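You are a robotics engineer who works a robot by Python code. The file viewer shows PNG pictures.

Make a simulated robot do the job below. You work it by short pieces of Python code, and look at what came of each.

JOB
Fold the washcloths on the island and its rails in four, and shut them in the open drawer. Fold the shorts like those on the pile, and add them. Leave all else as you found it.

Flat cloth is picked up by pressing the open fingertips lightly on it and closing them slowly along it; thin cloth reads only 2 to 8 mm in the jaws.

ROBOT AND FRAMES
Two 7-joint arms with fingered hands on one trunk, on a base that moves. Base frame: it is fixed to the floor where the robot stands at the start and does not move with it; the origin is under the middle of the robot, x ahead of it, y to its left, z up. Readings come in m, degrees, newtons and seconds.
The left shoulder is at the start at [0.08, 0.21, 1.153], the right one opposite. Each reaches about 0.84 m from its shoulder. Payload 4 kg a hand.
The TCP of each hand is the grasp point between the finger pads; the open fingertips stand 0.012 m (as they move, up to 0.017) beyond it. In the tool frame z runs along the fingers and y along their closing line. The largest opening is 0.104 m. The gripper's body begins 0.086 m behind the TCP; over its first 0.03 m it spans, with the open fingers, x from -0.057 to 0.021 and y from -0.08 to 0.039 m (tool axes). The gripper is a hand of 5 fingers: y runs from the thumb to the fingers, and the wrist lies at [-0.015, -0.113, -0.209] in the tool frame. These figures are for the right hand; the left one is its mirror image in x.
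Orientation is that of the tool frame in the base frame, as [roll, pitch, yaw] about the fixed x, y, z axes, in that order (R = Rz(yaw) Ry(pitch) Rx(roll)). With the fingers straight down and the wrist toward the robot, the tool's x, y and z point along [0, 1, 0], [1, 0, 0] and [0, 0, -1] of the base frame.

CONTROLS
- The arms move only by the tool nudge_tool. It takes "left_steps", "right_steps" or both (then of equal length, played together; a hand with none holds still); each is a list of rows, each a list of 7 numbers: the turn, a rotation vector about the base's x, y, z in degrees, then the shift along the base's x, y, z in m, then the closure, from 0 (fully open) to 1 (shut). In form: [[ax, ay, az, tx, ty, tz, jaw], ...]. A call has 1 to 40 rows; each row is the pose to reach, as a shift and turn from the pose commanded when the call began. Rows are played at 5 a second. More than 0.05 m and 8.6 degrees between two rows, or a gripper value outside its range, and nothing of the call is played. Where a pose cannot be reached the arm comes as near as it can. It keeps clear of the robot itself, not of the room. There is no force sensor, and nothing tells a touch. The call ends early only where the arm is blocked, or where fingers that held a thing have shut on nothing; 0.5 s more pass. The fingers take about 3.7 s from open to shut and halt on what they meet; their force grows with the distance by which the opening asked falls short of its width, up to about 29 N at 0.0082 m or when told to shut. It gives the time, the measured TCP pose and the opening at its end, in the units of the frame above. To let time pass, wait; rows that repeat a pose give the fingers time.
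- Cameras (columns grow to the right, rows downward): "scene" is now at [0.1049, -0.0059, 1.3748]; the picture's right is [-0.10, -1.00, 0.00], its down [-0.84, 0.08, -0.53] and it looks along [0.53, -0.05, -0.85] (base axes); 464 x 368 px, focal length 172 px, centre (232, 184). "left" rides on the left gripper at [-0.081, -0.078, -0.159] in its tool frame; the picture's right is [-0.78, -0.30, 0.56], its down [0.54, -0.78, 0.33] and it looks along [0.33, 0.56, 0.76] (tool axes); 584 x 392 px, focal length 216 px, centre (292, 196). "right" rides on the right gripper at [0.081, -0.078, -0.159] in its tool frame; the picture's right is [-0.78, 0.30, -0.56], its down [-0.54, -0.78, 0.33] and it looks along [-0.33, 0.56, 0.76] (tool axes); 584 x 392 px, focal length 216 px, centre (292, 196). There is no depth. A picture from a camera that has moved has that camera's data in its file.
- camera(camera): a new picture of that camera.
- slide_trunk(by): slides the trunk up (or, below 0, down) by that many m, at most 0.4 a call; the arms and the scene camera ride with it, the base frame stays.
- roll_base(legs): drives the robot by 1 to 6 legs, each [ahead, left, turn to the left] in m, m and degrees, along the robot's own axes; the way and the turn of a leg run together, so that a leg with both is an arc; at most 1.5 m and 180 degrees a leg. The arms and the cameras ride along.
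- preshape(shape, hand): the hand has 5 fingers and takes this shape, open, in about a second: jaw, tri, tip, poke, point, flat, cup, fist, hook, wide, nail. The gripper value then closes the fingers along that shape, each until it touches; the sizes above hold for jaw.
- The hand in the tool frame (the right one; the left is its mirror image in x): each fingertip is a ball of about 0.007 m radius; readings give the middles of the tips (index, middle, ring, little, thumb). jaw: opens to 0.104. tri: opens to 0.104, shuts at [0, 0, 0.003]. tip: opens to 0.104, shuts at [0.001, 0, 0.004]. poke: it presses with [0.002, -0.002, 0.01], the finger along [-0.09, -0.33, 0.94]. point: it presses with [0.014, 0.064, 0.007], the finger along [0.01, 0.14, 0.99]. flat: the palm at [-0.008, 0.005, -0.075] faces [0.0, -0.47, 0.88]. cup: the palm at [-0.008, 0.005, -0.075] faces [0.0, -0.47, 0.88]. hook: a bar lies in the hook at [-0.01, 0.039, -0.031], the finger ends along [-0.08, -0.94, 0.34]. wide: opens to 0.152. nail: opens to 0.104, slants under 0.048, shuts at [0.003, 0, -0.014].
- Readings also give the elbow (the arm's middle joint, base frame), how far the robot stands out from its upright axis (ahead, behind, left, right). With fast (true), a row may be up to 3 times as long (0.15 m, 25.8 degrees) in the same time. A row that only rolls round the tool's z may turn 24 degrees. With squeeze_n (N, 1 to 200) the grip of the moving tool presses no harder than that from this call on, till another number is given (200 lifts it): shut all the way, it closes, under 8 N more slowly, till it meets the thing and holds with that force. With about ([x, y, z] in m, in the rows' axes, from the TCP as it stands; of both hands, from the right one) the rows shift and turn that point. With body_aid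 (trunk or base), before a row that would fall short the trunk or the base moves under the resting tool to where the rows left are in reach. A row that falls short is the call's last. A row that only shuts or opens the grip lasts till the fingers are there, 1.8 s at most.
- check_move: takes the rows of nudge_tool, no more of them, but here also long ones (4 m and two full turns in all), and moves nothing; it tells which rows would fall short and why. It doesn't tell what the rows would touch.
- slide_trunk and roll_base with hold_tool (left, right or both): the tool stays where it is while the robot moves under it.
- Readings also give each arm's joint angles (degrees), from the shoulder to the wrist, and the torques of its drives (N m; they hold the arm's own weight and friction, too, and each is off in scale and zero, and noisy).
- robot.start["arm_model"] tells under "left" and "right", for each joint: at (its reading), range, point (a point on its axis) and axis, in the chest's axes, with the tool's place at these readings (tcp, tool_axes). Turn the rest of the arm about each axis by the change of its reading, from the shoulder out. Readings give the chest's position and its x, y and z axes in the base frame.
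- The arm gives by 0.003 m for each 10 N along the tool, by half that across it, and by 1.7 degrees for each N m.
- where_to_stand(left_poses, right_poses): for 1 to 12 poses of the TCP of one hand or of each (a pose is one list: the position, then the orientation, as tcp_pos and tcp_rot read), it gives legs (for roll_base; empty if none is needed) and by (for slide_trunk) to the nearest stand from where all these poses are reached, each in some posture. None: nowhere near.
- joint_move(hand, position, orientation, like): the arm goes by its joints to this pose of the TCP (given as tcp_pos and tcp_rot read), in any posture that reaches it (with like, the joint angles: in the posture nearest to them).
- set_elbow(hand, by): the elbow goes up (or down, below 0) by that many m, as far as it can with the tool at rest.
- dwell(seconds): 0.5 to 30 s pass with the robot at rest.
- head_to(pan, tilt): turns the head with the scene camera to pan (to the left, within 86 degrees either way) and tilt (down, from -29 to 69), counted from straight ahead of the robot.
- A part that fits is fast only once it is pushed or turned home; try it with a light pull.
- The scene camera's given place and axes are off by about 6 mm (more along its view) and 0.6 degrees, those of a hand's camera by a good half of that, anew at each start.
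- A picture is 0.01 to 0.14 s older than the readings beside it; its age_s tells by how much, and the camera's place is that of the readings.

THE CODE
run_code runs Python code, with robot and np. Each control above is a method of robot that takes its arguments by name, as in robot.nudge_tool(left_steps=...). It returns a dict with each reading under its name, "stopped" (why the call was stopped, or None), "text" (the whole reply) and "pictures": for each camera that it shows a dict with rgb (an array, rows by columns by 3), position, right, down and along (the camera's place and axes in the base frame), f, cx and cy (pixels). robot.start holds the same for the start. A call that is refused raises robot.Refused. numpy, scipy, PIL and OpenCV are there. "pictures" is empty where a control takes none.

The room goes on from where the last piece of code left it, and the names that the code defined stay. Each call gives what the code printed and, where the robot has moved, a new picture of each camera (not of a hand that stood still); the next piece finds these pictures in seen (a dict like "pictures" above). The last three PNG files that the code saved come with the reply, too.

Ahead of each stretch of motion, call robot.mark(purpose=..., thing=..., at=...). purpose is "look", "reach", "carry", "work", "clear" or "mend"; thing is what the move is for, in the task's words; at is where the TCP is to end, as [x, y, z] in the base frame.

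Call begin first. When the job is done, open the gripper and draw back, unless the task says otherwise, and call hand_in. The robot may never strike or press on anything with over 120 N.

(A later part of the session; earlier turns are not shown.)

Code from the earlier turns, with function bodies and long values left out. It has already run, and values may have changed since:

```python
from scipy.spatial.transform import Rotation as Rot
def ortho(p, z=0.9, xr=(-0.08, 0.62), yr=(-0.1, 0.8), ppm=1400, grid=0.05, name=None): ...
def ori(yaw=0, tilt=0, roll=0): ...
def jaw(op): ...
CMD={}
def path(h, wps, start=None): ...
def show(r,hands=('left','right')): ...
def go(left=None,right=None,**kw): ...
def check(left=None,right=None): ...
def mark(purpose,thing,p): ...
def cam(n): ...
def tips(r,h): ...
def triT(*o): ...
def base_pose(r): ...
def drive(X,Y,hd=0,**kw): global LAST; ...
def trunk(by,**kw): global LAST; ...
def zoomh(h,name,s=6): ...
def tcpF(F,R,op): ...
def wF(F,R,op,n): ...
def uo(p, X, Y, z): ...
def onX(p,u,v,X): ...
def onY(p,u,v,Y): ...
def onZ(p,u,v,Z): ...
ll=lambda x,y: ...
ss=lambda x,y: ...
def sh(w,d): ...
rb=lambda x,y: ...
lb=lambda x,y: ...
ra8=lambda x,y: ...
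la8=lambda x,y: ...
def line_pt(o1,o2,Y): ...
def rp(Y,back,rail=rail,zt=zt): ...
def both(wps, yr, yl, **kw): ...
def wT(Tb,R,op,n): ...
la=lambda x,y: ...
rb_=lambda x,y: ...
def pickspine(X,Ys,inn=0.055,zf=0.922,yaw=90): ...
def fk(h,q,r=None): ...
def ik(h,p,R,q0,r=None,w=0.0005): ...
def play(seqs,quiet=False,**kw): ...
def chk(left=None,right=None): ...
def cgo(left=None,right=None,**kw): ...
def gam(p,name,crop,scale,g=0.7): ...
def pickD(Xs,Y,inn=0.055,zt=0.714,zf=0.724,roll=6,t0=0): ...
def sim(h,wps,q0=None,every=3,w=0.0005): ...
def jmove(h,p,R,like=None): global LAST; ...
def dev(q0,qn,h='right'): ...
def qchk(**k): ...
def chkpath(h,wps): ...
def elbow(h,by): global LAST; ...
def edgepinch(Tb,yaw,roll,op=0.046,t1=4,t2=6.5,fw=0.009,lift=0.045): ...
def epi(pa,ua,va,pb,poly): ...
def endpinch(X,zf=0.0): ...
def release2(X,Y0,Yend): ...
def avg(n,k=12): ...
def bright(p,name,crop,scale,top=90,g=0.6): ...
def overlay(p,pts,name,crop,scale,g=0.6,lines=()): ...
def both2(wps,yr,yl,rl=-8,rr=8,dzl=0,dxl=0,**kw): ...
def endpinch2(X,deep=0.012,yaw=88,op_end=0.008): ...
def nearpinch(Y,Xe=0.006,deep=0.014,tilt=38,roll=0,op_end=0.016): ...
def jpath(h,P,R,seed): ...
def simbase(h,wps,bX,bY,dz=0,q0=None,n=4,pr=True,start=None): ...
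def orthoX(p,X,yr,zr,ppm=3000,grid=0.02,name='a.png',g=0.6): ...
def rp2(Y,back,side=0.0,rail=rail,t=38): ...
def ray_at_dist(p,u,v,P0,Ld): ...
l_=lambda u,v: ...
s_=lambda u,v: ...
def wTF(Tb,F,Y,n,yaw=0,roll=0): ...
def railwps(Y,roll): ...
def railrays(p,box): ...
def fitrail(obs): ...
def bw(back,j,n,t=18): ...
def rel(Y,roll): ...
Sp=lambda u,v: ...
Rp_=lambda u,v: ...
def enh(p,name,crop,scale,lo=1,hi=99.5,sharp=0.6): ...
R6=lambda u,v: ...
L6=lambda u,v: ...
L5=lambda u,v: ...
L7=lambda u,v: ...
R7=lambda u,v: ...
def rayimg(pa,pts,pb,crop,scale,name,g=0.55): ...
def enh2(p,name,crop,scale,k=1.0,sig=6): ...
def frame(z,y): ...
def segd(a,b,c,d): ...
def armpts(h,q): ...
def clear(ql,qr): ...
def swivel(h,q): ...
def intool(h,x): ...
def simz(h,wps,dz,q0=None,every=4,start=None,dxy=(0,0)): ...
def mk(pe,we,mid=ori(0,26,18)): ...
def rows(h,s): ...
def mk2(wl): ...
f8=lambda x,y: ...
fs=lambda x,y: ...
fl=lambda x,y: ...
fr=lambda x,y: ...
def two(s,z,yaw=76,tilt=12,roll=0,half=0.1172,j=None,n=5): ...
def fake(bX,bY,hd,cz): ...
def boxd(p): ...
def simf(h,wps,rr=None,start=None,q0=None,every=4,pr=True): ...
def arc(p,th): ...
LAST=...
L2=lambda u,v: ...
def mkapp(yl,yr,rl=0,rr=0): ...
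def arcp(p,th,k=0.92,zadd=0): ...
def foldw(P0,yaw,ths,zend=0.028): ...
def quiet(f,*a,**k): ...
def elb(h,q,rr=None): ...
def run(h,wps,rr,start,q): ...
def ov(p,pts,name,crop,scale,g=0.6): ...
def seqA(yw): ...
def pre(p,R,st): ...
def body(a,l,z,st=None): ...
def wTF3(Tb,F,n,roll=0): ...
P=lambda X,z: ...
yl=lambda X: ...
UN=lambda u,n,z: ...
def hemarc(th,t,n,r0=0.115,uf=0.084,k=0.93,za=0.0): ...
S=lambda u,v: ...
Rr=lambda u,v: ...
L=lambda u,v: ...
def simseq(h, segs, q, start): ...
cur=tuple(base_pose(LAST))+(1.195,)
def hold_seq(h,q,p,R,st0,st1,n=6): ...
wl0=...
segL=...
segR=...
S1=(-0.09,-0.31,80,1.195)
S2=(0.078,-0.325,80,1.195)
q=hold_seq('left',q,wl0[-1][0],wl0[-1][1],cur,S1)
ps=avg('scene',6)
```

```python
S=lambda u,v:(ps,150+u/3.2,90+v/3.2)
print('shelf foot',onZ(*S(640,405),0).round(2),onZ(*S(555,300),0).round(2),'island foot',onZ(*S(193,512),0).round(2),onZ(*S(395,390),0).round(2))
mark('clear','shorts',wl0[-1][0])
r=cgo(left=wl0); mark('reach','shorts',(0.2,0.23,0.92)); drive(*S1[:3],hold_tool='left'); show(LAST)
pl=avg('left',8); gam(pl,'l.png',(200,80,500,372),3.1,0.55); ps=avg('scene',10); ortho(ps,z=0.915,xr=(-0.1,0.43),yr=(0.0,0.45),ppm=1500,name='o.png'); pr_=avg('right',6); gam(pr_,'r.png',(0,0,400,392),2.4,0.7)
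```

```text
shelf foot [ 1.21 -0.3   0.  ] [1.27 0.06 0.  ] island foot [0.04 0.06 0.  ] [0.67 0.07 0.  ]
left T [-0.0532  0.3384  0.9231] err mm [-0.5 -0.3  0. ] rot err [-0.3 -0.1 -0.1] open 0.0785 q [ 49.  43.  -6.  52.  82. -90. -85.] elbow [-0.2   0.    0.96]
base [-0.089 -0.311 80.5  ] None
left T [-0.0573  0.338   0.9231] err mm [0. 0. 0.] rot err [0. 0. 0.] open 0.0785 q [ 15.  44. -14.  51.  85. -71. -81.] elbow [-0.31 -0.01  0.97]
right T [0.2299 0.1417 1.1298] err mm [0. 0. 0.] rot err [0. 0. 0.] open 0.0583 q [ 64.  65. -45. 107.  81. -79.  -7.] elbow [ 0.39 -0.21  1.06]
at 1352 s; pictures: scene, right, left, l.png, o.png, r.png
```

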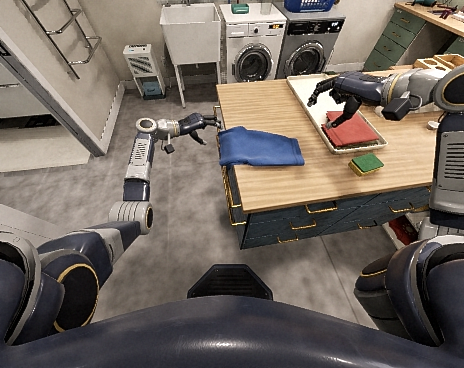

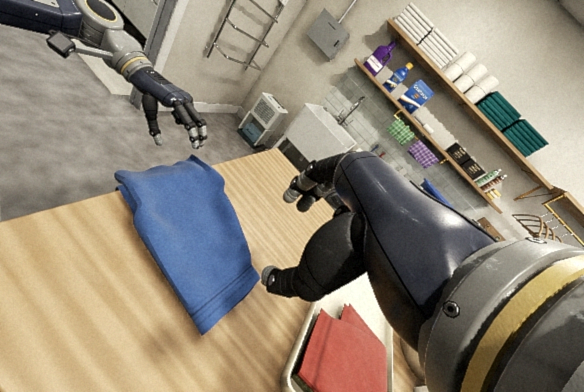

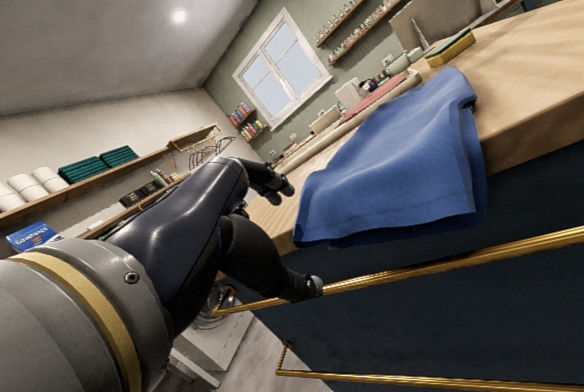

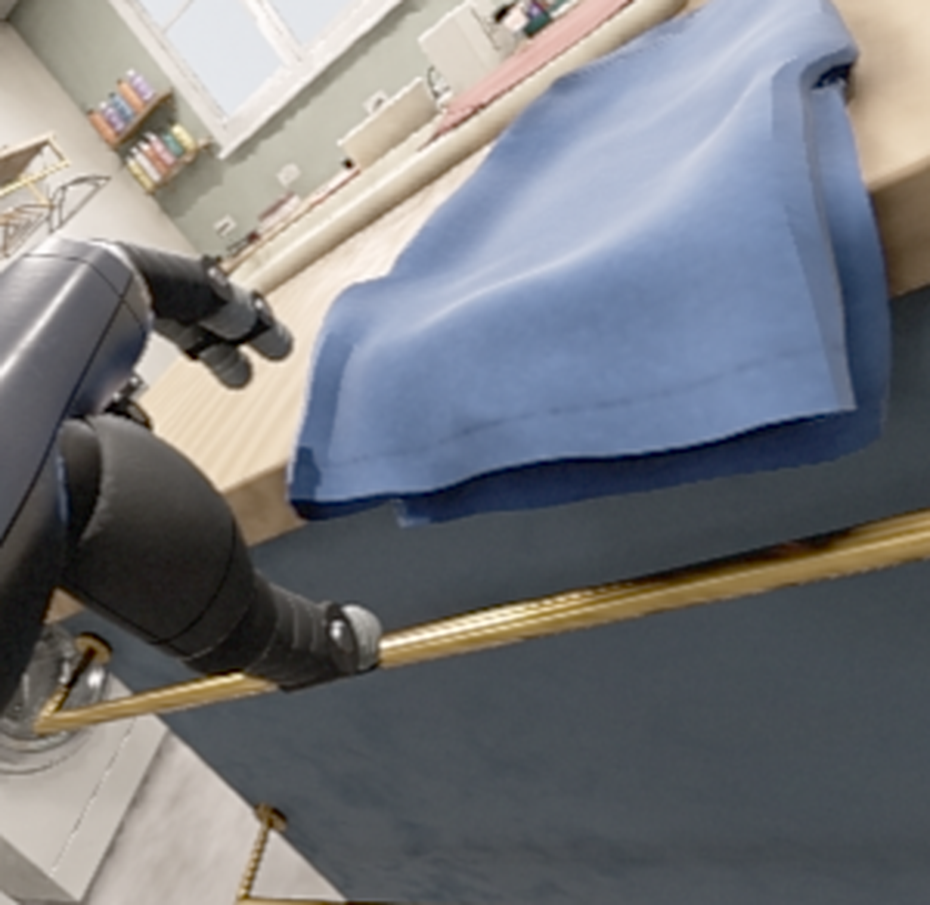

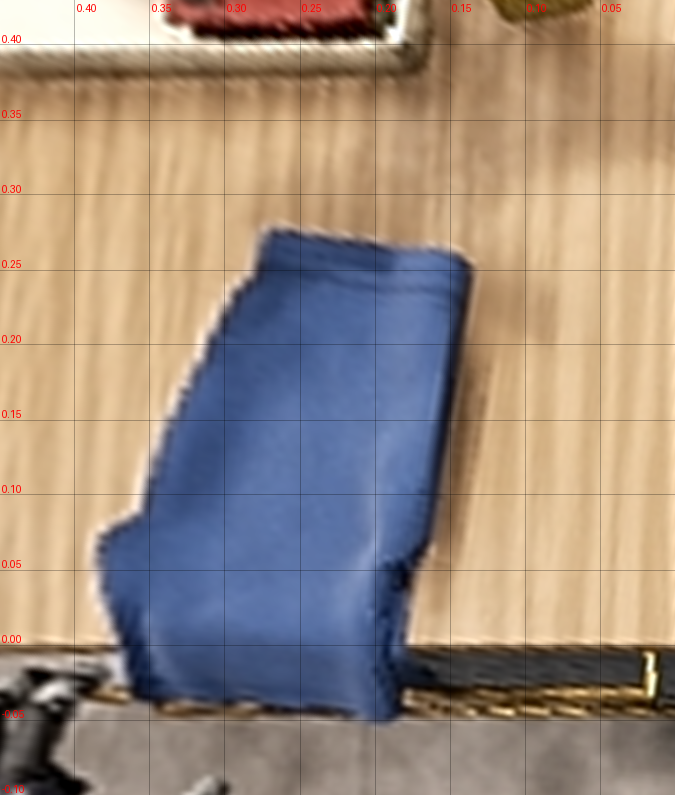

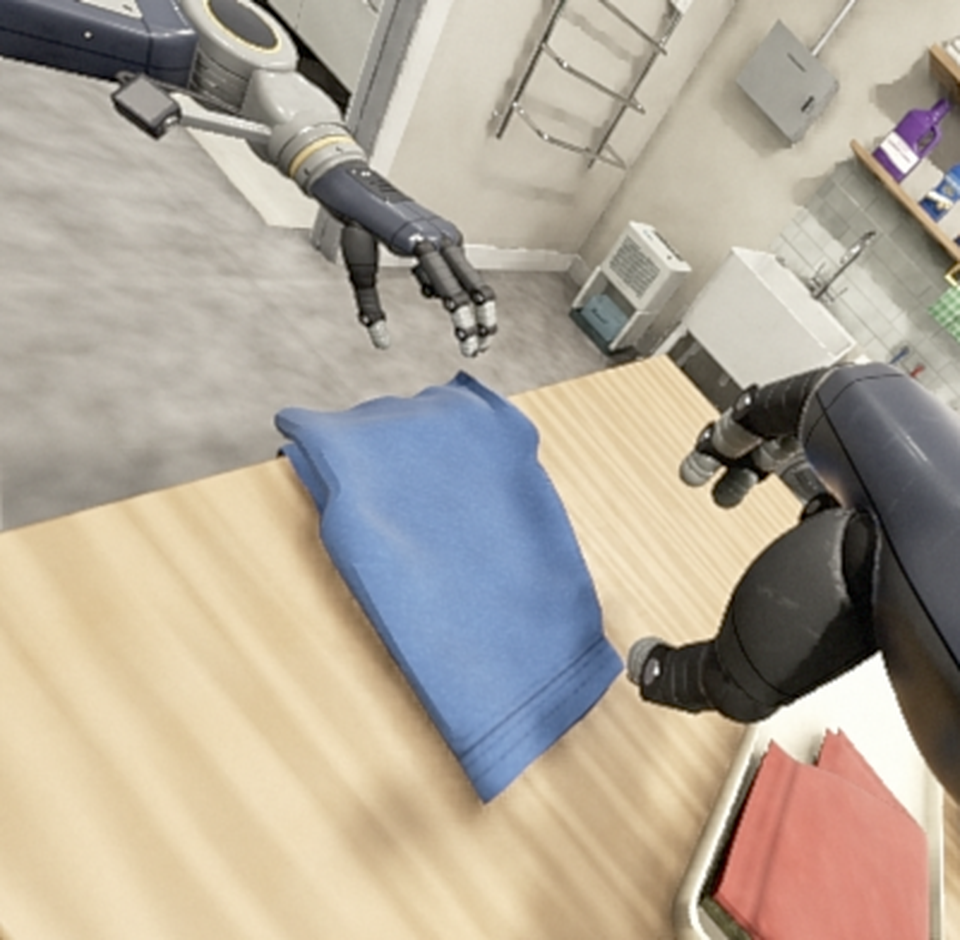

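```python
Rd=ori(165,-20,0)
w=[((0.19,0.22,1.01),ori(152,-6,0),jaw(0.06),8),wF((0.14,0.25,0.935),Rd,0.06,6),wF((0.14,0.25,0.9105),Rd,0.06,5)]
simf('right',w); mark('mend','shorts',w[-1][0]); r=cgo(right=w); show(r,('right',)); print(tips(r,'right').round(4)[[0,1,4]])
```

```text
3 [0.21 0.18 1.08] [ 52.  72. -51.  89.  86. -85. -26.] 0.0 elb(chest) [ 0.24 -0.44 -0.11] clr 0.24
7 [0.19 0.22 1.01] [ 36.  76. -59.  66.  86. -90. -46.] 0.0 elb(chest) [ 0.3  -0.39 -0.08] clr 0.227
11 [0.18 0.24 0.97] [ 27.  78. -64.  56.  83. -91. -55.] 0.0 elb(chest) [ 0.33 -0.36 -0.07] clr 0.226
15 [0.17 0.24 0.94] [ 23.  77. -68.  52.  80. -90. -59.] 0.0 elb(chest) [ 0.34 -0.34 -0.07] clr 0.222
18 [0.17 0.24 0.93] [ 23.  76. -68.  52.  80. -89. -59.] 0.0 elb(chest) [ 0.34 -0.34 -0.08] clr 0.217
right min arm-to-island 0.217 row 18 ikerr 0.0
right T [0.1711 0.2415 0.9281] err mm [-1.2  0.2  1.2] rot err [ 0.   0.1 -0.2] open 0.0583 q [ 24.  76. -68.  53.  80. -89. -58.] elbow [ 0.3  -0.04  1.12]
right T [0.1711 0.2415 0.9281] err mm [-1.2  0.2  1.2] rot err [ 0.   0.1 -0.2] open 0.0583 q [ 24.  76. -68.  53.  80. -89. -58.] elbow [ 0.3  -0.04  1.12]
[[0.1362 0.2418 0.912 ]
 [0.1411 0.2579 0.9118]
 [0.2055 0.2315 0.9381]]
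at 1356 s; pictures: scene, right
```

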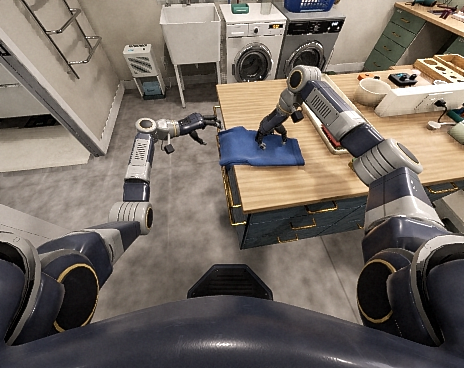

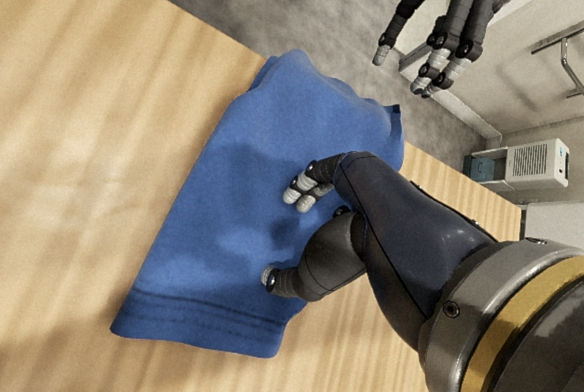

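```python
p,R,j=CMD['right']
r=cgo(right=[(p+[0.002,0,-0.001],R,j,1),(p+[0.029,-0.003,-0.001],R,j,7)]); show(r,('right',)); print(tips(r,'right').round(4)[[0,1,4]])
pl=avg('left',8); gam(pl,'l.png',(200,80,500,372),3.1,0.55); ps=avg('scene',10); ortho(ps,z=0.915,xr=(-0.1,0.43),yr=(0.0,0.45),ppm=1500,name='o.png'); pr_=avg('right',6); gam(pr_,'r.png',(80,20,450,392),2.5,0.7)
```

```text
right T [0.198  0.2392 0.9278] err mm [-3.3  0.8  1.9] rot err [ 0.2  0.6 -0.1] open 0.0585 q [ 26.  76. -67.  52.  80. -90. -62.] elbow [ 0.32 -0.05  1.11]
right T [0.198  0.2392 0.9278] err mm [-3.3  0.8  1.9] rot err [ 0.2  0.6 -0.1] open 0.0585 q [ 26.  76. -67.  52.  80. -90. -62.] elbow [ 0.32 -0.05  1.11]
[[0.1646 0.2402 0.9123]
 [0.1678 0.2555 0.9118]
 [0.2332 0.2311 0.9375]]
at 1358 s; pictures: scene, right, l.png, o.png, r.png
```

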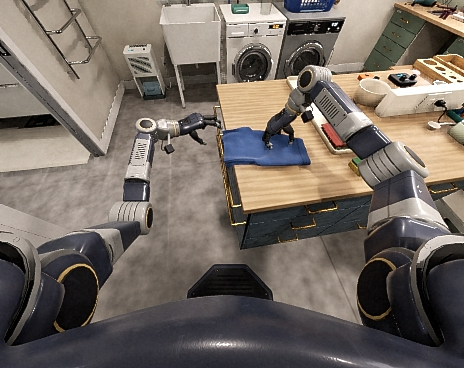

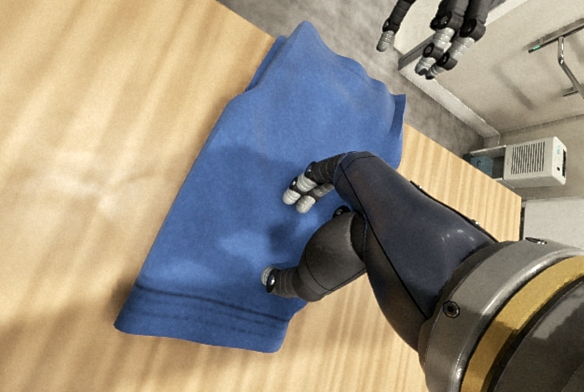

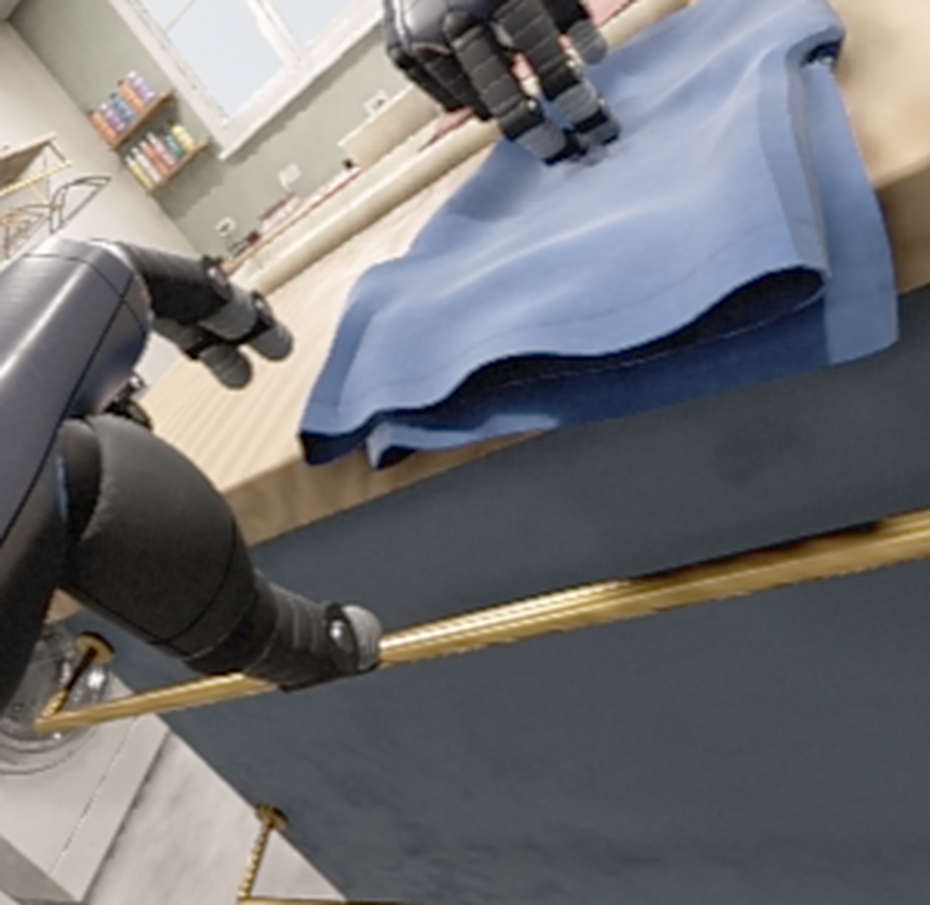

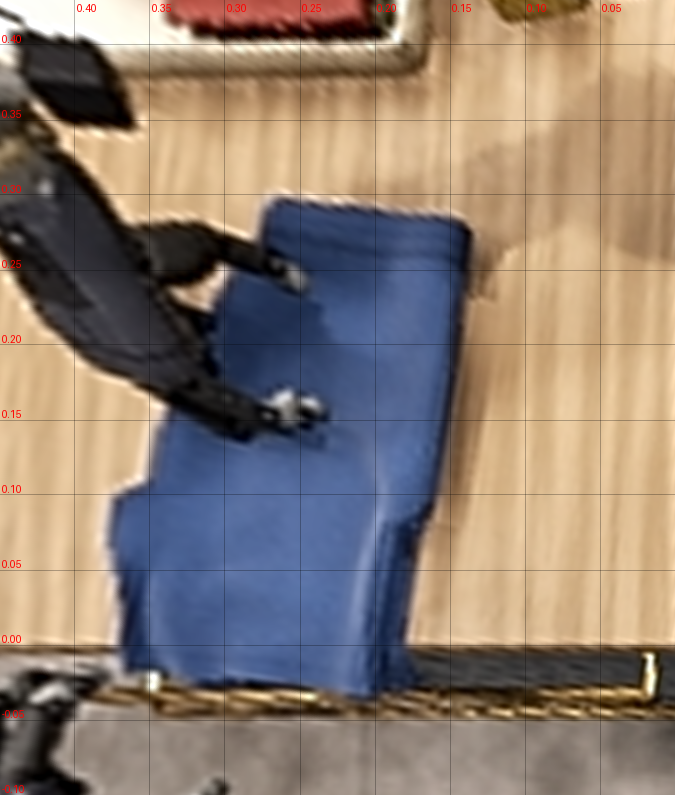

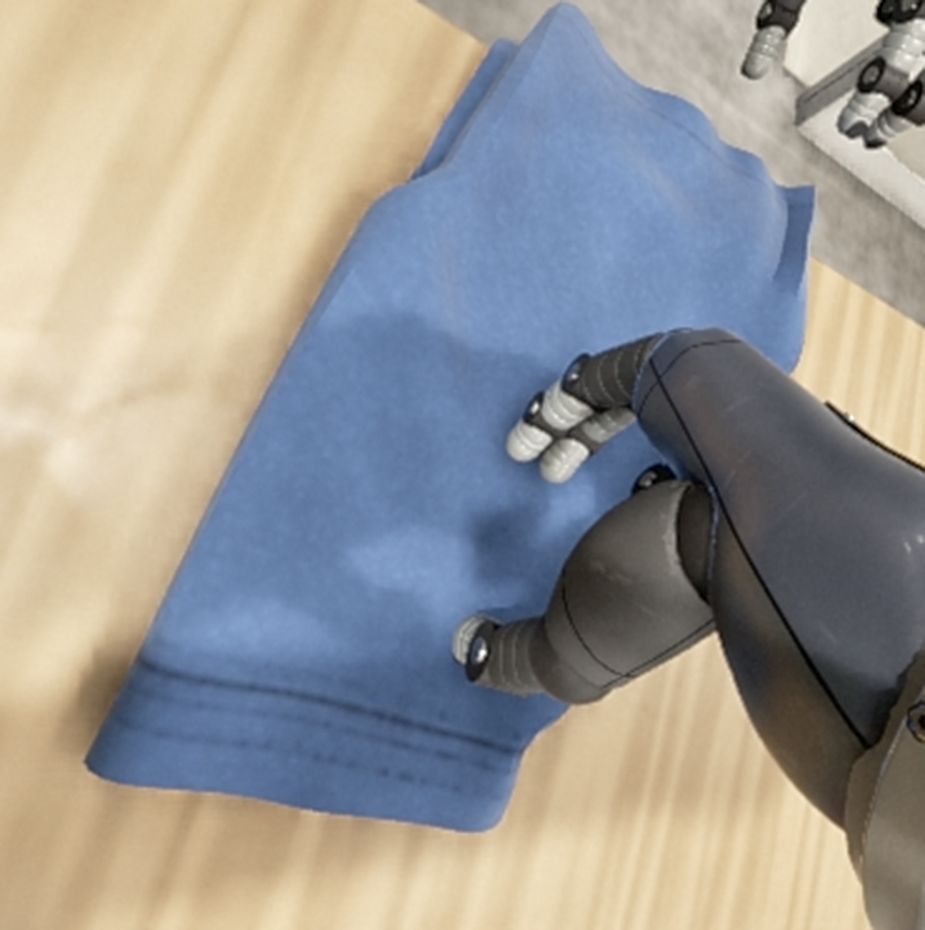

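```python
L=lambda u,v:(pl,200+u/3.1,80+v/3.1); Rr=lambda u,v:(pr_,80+u/2.5,20+v/2.5)
for o in [L(228,488),L(295,462),L(878,190),L(928,165)]: print('top edge',onZ(*o,0.9).round(3))
for o in [L(252,545),L(550,430),L(900,295)]: print('bottom edge',onZ(*o,0.866).round(3))
for o in [Rr(420,0),Rr(488,43),Rr(812,260),Rr(923,325)]: print('right cam edge',onZ(*o,0.9).round(3))
print('top outer',triT(L(303,432),Rr(814,186)),'top inner',triT(L(790,267),Rr(565,3)))
for nm,uv in [('bot outer',(377,468)),('bot',(450,448)),('bot',(560,428)),('bot',(700,395)),('bot',(830,365)),('bot inner',(897,343)),('top inner',(826,282))]:
    print(nm,onX(*L(*uv),-0.014).round(3),onX(*L(*uv),-0.024).round(3))
```

```text
top edge [0.006 0.427 0.9  ]
top edge [0.002 0.383 0.9  ]
top edge [0.004 0.189 0.9  ]
top edge [0.005 0.179 0.9  ]
bottom edge [0.011 0.445 0.866]
bottom edge [0.012 0.293 0.866]
bottom edge [0.012 0.194 0.866]
right cam edge [0.004 0.15  0.9  ]
right cam edge [0.003 0.18  0.9  ]
right cam edge [0.007 0.385 0.9  ]
right cam edge [0.003 0.491 0.9  ]
top outer (array([-0.016,  0.357,  0.918]), [0.0003, 0.0003]) top inner (array([-0.03 ,  0.209,  0.907]), [0.0038, 0.0038])
bot outer [-0.014  0.343  0.892] [-0.024  0.336  0.898]
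bot [-0.014  0.315  0.889] [-0.024  0.309  0.895]
bot [-0.014  0.281  0.881] [-0.024  0.277  0.887]
bot [-0.014  0.243  0.875] [-0.024  0.242  0.882]
bot [-0.014  0.215  0.871] [-0.024  0.215  0.877]
bot inner [-0.014  0.201  0.87 ] [-0.024  0.202  0.877]
top inner [-0.014  0.208  0.893] [-0.024  0.208  0.898]
at 1358 s; pictures: none, as the robot has not moved
```

```python
def wXZ(h,Tb,F,Yc,yaw,n,roll=0):
    # Tb,F: (X,z); the tip that goes under the cloth lies on Y=Yc
    t_=np.tan(np.radians(yaw)); X0=-0.003
    return wTF3((Tb[0],Yc+t_*(Tb[0]-X0),Tb[1]),(F[0],Yc+t_*(F[0]-X0),F[1]),n,roll)
YL,YR=0.326,0.223
wl=lambda T,F,n:wXZ('left',T,F,YL,7,n); wr=lambda T,F,n:wXZ('right',T,F,YR,175,n,-12)
p,R,j=CMD['right']
aR=[(p+[0,0,0.02],R,j,2),((0.11,0.225,0.98),ori(170,-32,-6),jaw(0.07),5),wr((0.02,0.99),(-0.045,0.925),7),wr((0.016,0.936),(-0.045,0.861),6)]
aL=[(None,None,None,7),wl((-0.06,0.885),(0.008,0.945),7),wl((-0.045,0.875),(0.025,0.936),6)]
bR=[wr((0.05,0.932),(-0.010,0.857),5),wr((0.036,0.936),(-0.016,0.872),3),wr((0.024,0.938),(-0.02,0.888),3),wr((0.026,0.938),(-0.012,0.901),3),wr((0.028,0.94),(-0.006,0.909),2)]
bL=[wl((-0.010,0.872),(0.048,0.934),5),wl((-0.015,0.886),(0.038,0.938),3),wl((-0.013,0.900),(0.032,0.94),3),wl((-0.006,0.911),(0.032,0.943),3),wl((-0.001,0.912),(0.034,0.943),2)]
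ql=simf('left',aL+bL,every=6); qr=simf('right',aR+bR,every=6); print(clear(ql,qr)); print(chkpath('right',aR+bR))
sl=path('left',aL+bL); sr=path('right',aR+bR); print(robot.check_move(left_steps=rows('left',sl),right_steps=rows('right',sr))['text'][:300])
```

```text
5 [-0.06  0.34  0.92] [ 15.  45. -13.  50.  85. -71. -82.] 0.0 elb(chest) [ 0.27  0.26 -0.23] clr 0.296
11 [-0.04  0.33  0.92] [ 12.  47. -14.  45.  87. -75. -86.] 0.0 elb(chest) [ 0.28  0.26 -0.22] clr 0.279
17 [-0.02  0.32  0.91] [ 10.  49. -14.  40.  88. -75. -89.] 0.0 elb(chest) [ 0.29  0.25 -0.21] clr 0.259
23 [0.01 0.33 0.91] [  5.  51. -11.  32.  93. -72. -96.] 0.0 elb(chest) [ 0.3   0.23 -0.2 ] clr 0.226
29 [0.01 0.33 0.92] [  7.  51. -13.  38.  90. -72. -89.] 0.0 elb(chest) [ 0.3   0.24 -0.2 ] clr 0.239
35 [0.01 0.33 0.93] [  6.  51. -14.  39.  89. -71. -86.] 0.0 elb(chest) [ 0.3   0.24 -0.2 ] clr 0.237
left min arm-to-island 0.224 row 24 ikerr 0.0
5 [0.13 0.23 0.98] [ 19.  82. -71.  62.  76. -95. -51.] 0.0 elb(chest) [ 0.35 -0.32 -0.05] clr 0.246
11 [0.   0.22 0.97] [ -3.  84. -78.  57.  70. -95. -42.] 0.0 elb(chest) [ 0.38 -0.22 -0.03] clr 0.261
17 [-0.02  0.22  0.92] [-11.  80. -84.  50.  65. -92. -42.] 0.0 elb(chest) [ 0.37 -0.17 -0.05] clr 0.24
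23 [0.01 0.22 0.9 ] [ -7.  78. -86.  53.  63. -91. -43.] 0.0 elb(chest) [ 0.37 -0.19 -0.06] clr 0.221
29 [0.   0.22 0.91] [ -8.  80. -85.  53.  64. -92. -43.] 0.0 elb(chest) [ 0.37 -0.19 -0.05] clr 0.237
35 [0.01 0.22 0.93] [ -1.  80. -81.  59.  66. -91. -43.] 0.0 elb(chest) [ 0.37 -0.22 -0.05] clr 0.24
right min arm-to-island 0.22 row 24 ikerr 0.0
[[0.42 0.33 0.32 0.27]
 [0.48 0.24 0.21 0.23]
 [0.41 0.23 0.11 0.24]
 [0.42 0.18 0.13 0.18]]
(True, 'every row is in reach\nright fingertips at the last pose, as now bent (base frame): [[0.892, 0.419, 0.899], [0.907, 0.425, 0.9], [0.91, 0.434')
every row is in reach
left fingertips at the last pose, as now bent (base frame): [[1.012, 0.379, 0.958], [1.029, 0.385, 0.958], [1.015, 0.466, 0.968], [1.025, 0.475, 0.972], [0.995, 0.45, 0.896]]
right fingertips at the last pose, as now bent (base frame): [[0.892, 0.419, 0.899], [0.907, 0.425, 0.9
at 1358 s; pictures: scene
```

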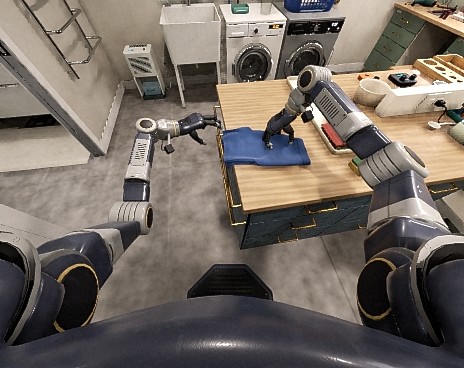

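```python
mark('reach','shorts',(0.003,0.275,0.918))
r=go(left=aL,right=aR); show(r)
for h in ('left','right'): print(tips(r,h).round(4)[[0,1,4]])
pl=avg('left',8); gam(pl,'l.png',(200,40,540,372),2.8,0.55); pr_=avg('right',6); gam(pr_,'r.png',(120,20,490,392),2.5,0.7)
```

```text
left T [-0.0131  0.325   0.9084] err mm [-0.8  0.2  0.3] rot err [-0.1 -0.1 -0.2] open 0.0767 q [  9.  49. -14.  40.  88. -74. -88.] elbow [-0.29  0.01  0.98]
right T [-0.0181  0.2232  0.9003] err mm [-0.9 -0.3 -0.4] rot err [ 0.1  0.  -0.1] open 0.0828 q [-12.  79. -85.  48.  63. -92. -42.] elbow [0.14 0.03 1.14]
left T [-0.0131  0.325   0.9084] err mm [-0.8  0.2  0.3] rot err [-0.1 -0.1 -0.2] open 0.0767 q [  9.  49. -14.  40.  88. -74. -88.] elbow [-0.29  0.01  0.98]
right T [-0.0181  0.2232  0.9003] err mm [-0.9 -0.3 -0.4] rot err [ 0.1  0.  -0.1] open 0.0828 q [-12.  79. -85.  48.  63. -92. -42.] elbow [0.14 0.03 1.14]
[[ 0.0255  0.3208  0.9352]
 [ 0.0233  0.3384  0.9354]
 [-0.0457  0.3209  0.8756]]
[[-0.0447  0.2176  0.8585]
 [-0.0466  0.2348  0.8618]
 [ 0.0154  0.2207  0.9366]]
at 1363 s; pictures: scene, right, left, l.png, r.png
```

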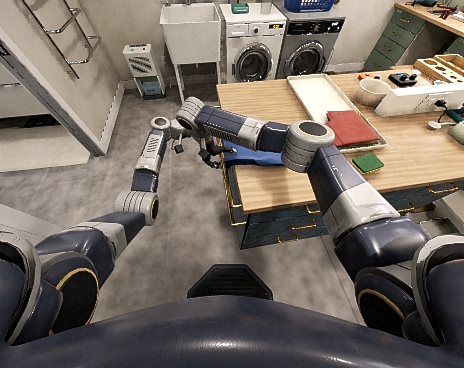

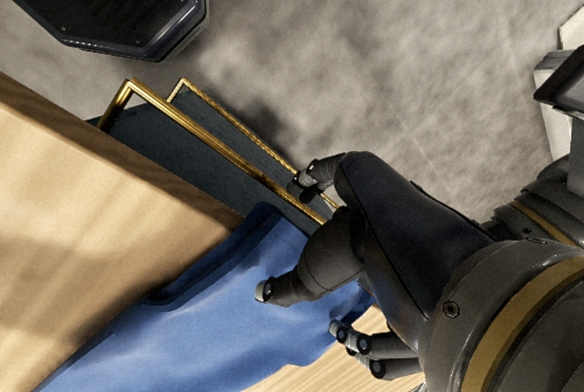

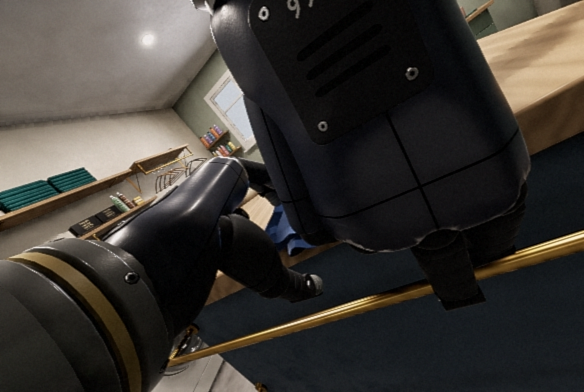

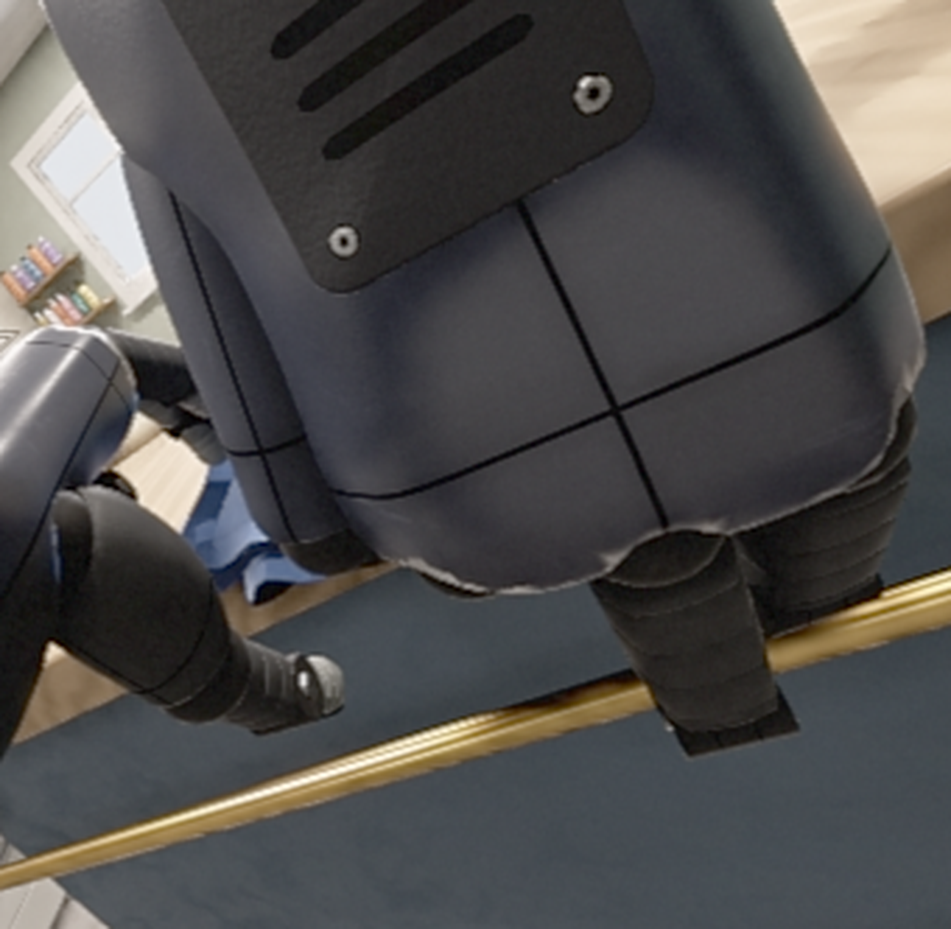

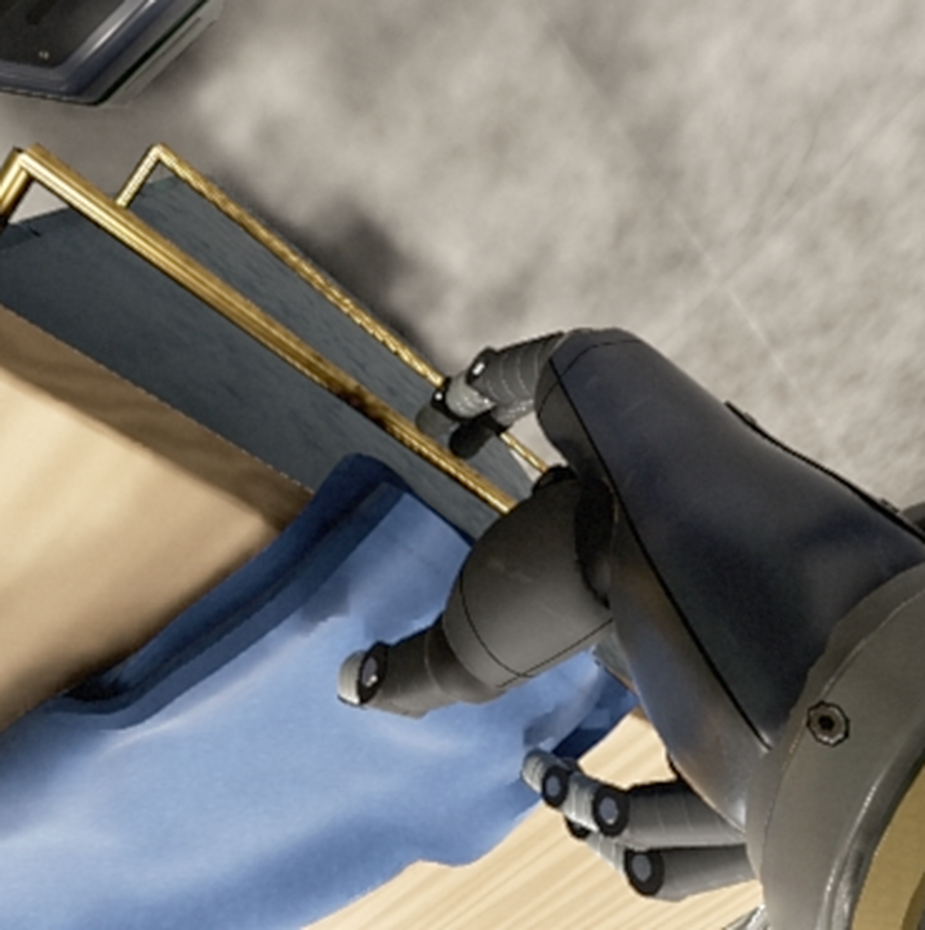

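```python
r=go(left=bL,right=bR); show(r)
for h in ('left','right'): print(tips(r,h).round(4)[[0,1,4]])
pl=avg('left',8); gam(pl,'l.png',(200,120,420,330),4.2,0.5); pr_=avg('right',6); gam(pr_,'r.png',(170,110,440,392),3.3,0.6); ps=avg('scene',8); gam(ps,'s.png',(160,100,330,200),5.5,0.7)
```

```text
left T [0.0135 0.3283 0.9298] err mm [-0.7  0.2 -0.3] rot err [ 0.  -0.3  0. ] open 0.0318 q [  6.  50. -13.  41.  88. -72. -86.] elbow [-0.27  0.02  0.99]
right T [0.008  0.2211 0.9273] err mm [-0.6 -0.1  0.3] rot err [-0.1 -0.   0.2] open 0.03 q [ -1.  80. -81.  60.  67. -91. -42.] elbow [0.19 0.02 1.14]
left T [0.0135 0.3283 0.9298] err mm [-0.7  0.2 -0.3] rot err [ 0.  -0.3  0. ] open 0.0318 q [  6.  50. -13.  41.  88. -72. -86.] elbow [-0.27  0.02  0.99]
right T [0.008  0.2211 0.9273] err mm [-0.6 -0.1  0.3] rot err [-0.1 -0.   0.2] open 0.03 q [ -1.  80. -81.  60.  67. -91. -42.] elbow [0.19 0.02 1.14]
[[ 0.0344  0.3211  0.9416]
 [ 0.0325  0.3403  0.9419]
 [-0.002   0.3266  0.912 ]]
[[-0.0049  0.2152  0.9095]
 [-0.0071  0.2313  0.9115]
 [ 0.0228  0.2196  0.9381]]
at 1366 s; pictures: scene, right, left, l.png, r.png, s.png
```

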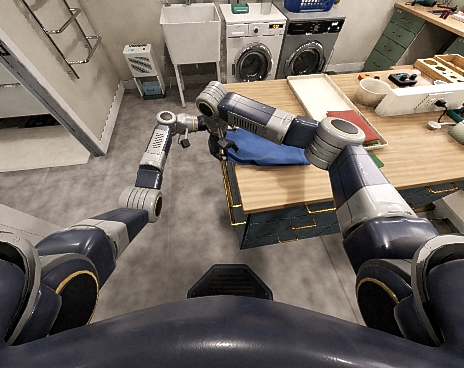

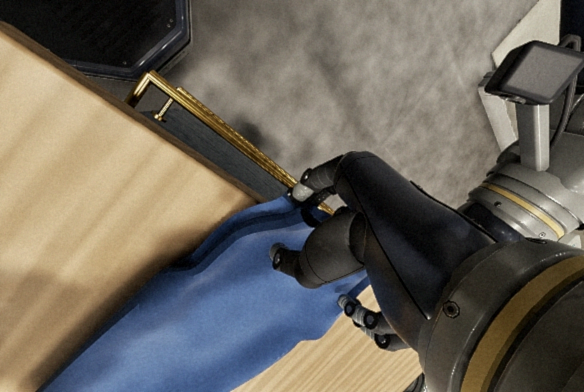

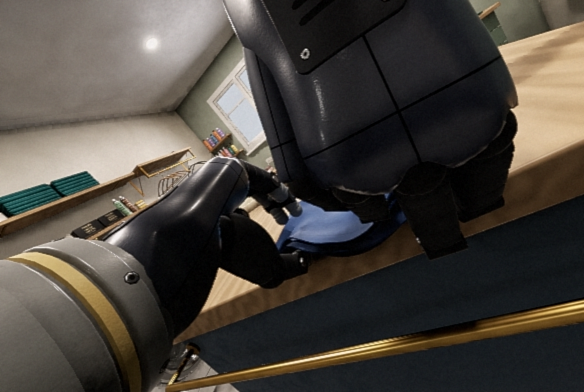

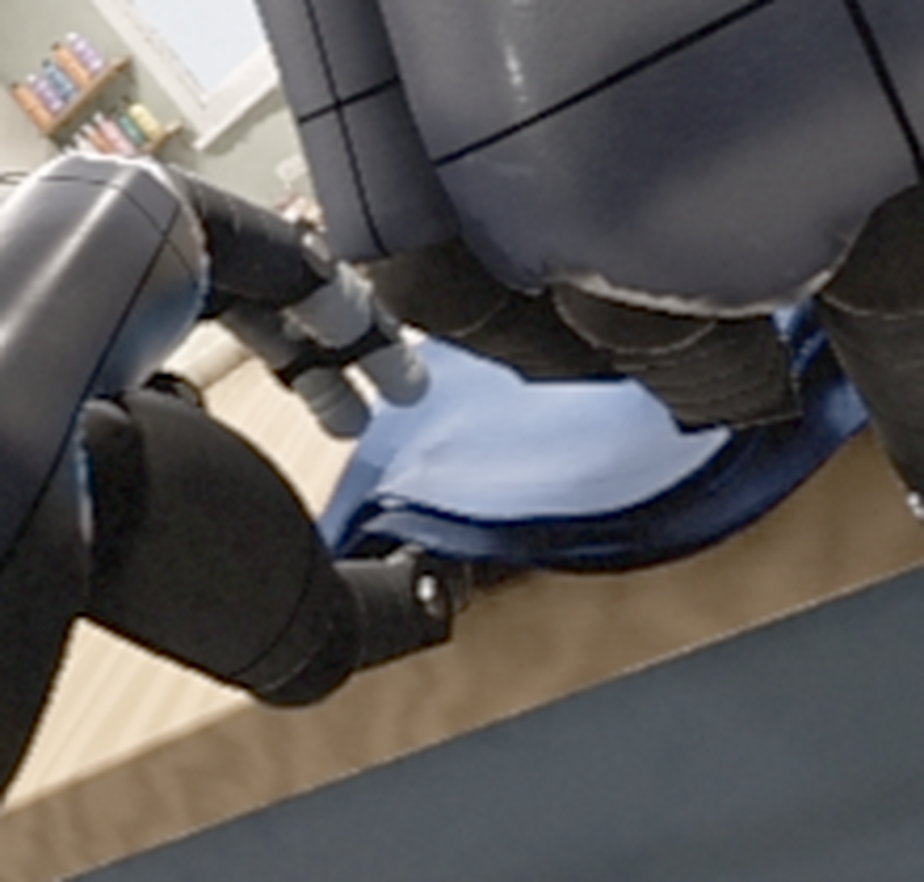

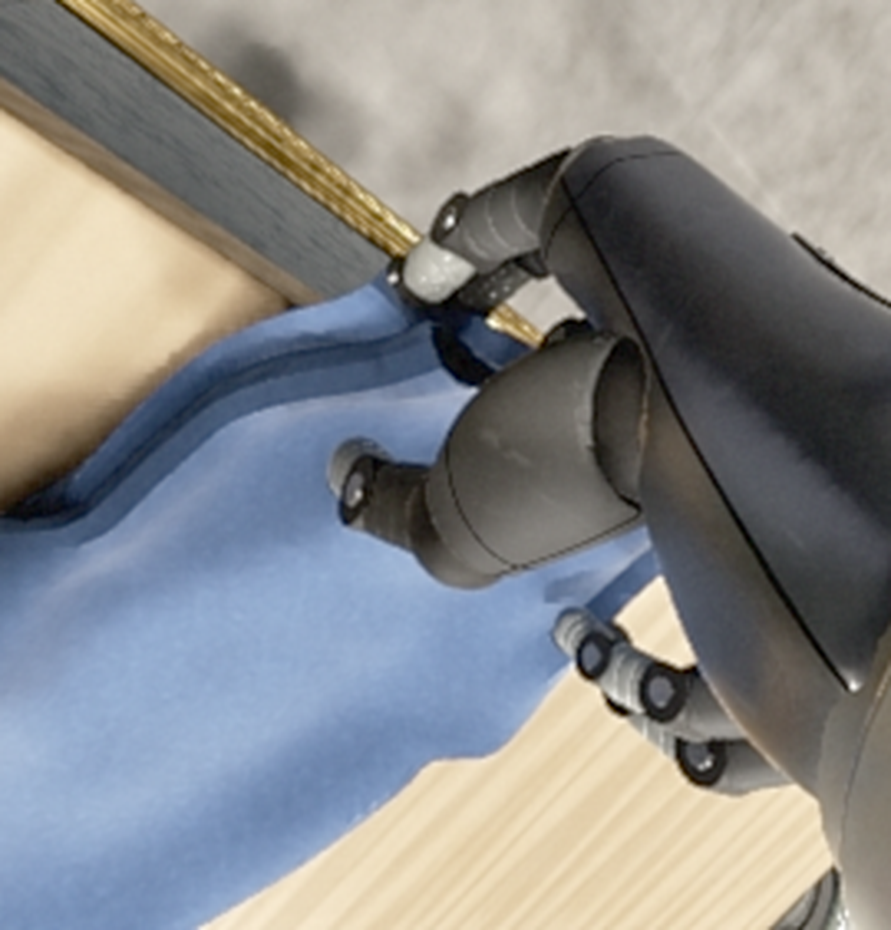

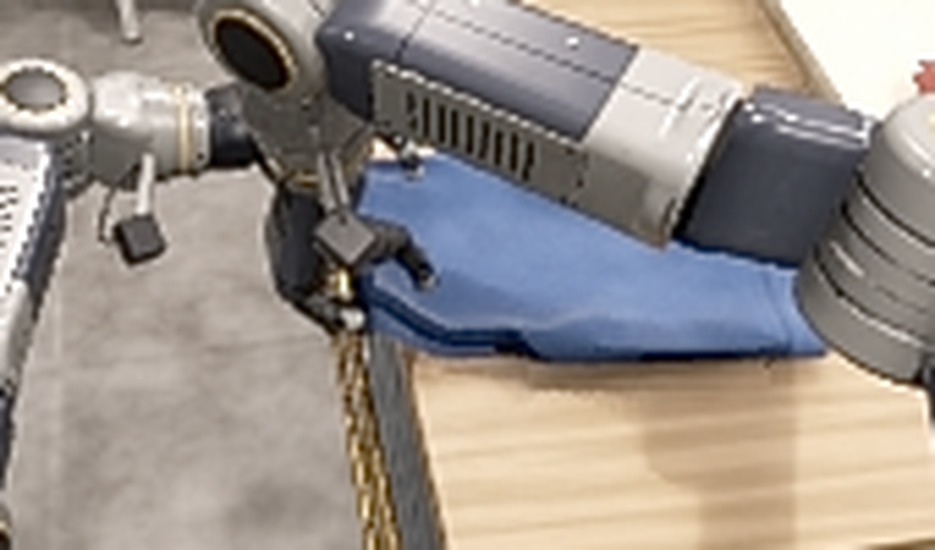

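```python
cl=wl((0.001,0.912),(0.001+0.023*np.cos(np.radians(39)),0.912+0.023*np.sin(np.radians(39))),5)
cr=wr((-0.002+0.023*np.cos(np.radians(40)),0.911+0.023*np.sin(np.radians(40))),(-0.002,0.911),5)
r=cgo(left=[cl,(cl[0]+[0,0,0.0005],cl[1],1,2),(None,None,1,2)],right=[cr,(cr[0]+[0,0,0.0005],cr[1],1,2),(None,None,1,2)]); show(r)
for h in ('left','right'): print(tips(r,h).round(4)[[0,1,4]])
pl=avg('left',8); gam(pl,'l.png',(200,120,420,330),4.2,0.5); pr_=avg('right',6); gam(pr_,'r.png',(170,110,440,392),3.3,0.6); ps=avg('scene',8); ortho(ps,z=0.915,xr=(-0.1,0.43),yr=(0.0,0.45),ppm=1500,name='o.png')
```

```text
left T [0.0066 0.3273 0.922 ] err mm [-1.2 -0.  -0.5] rot err [ 0.1  0.  -0.1] open 0.0067 q [  7.  51. -14.  42.  86. -72. -84.] elbow [-0.28  0.02  0.99]
right T [0.0041 0.2211 0.9213] err mm [-0.4 -0.5 -0.2] rot err [-0.2  0.   0. ] open 0.0055 q [  0.  79. -80.  61.  67. -89. -42.] elbow [0.2  0.02 1.14]
left T [0.0066 0.3273 0.922 ] err mm [-1.2 -0.  -0.5] rot err [ 0.1  0.  -0.1] open 0.0067 q [  7.  51. -14.  42.  86. -72. -84.] elbow [-0.28  0.02  0.99]
right T [0.0041 0.2211 0.9213] err mm [-0.4 -0.5 -0.2] rot err [-0.2  0.   0. ] open 0.0055 q [  0.  79. -80.  61.  67. -89. -42.] elbow [0.2  0.02 1.14]
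[[0.017  0.3204 0.925 ]
 [0.0133 0.3372 0.9246]
 [0.0017 0.3257 0.915 ]]
[[ 0.0011  0.2138  0.9112]
 [-0.0015  0.2309  0.9144]
 [ 0.0103  0.2196  0.9241]]
at 1369 s; pictures: scene, right, left, l.png, r.png, o.png
```

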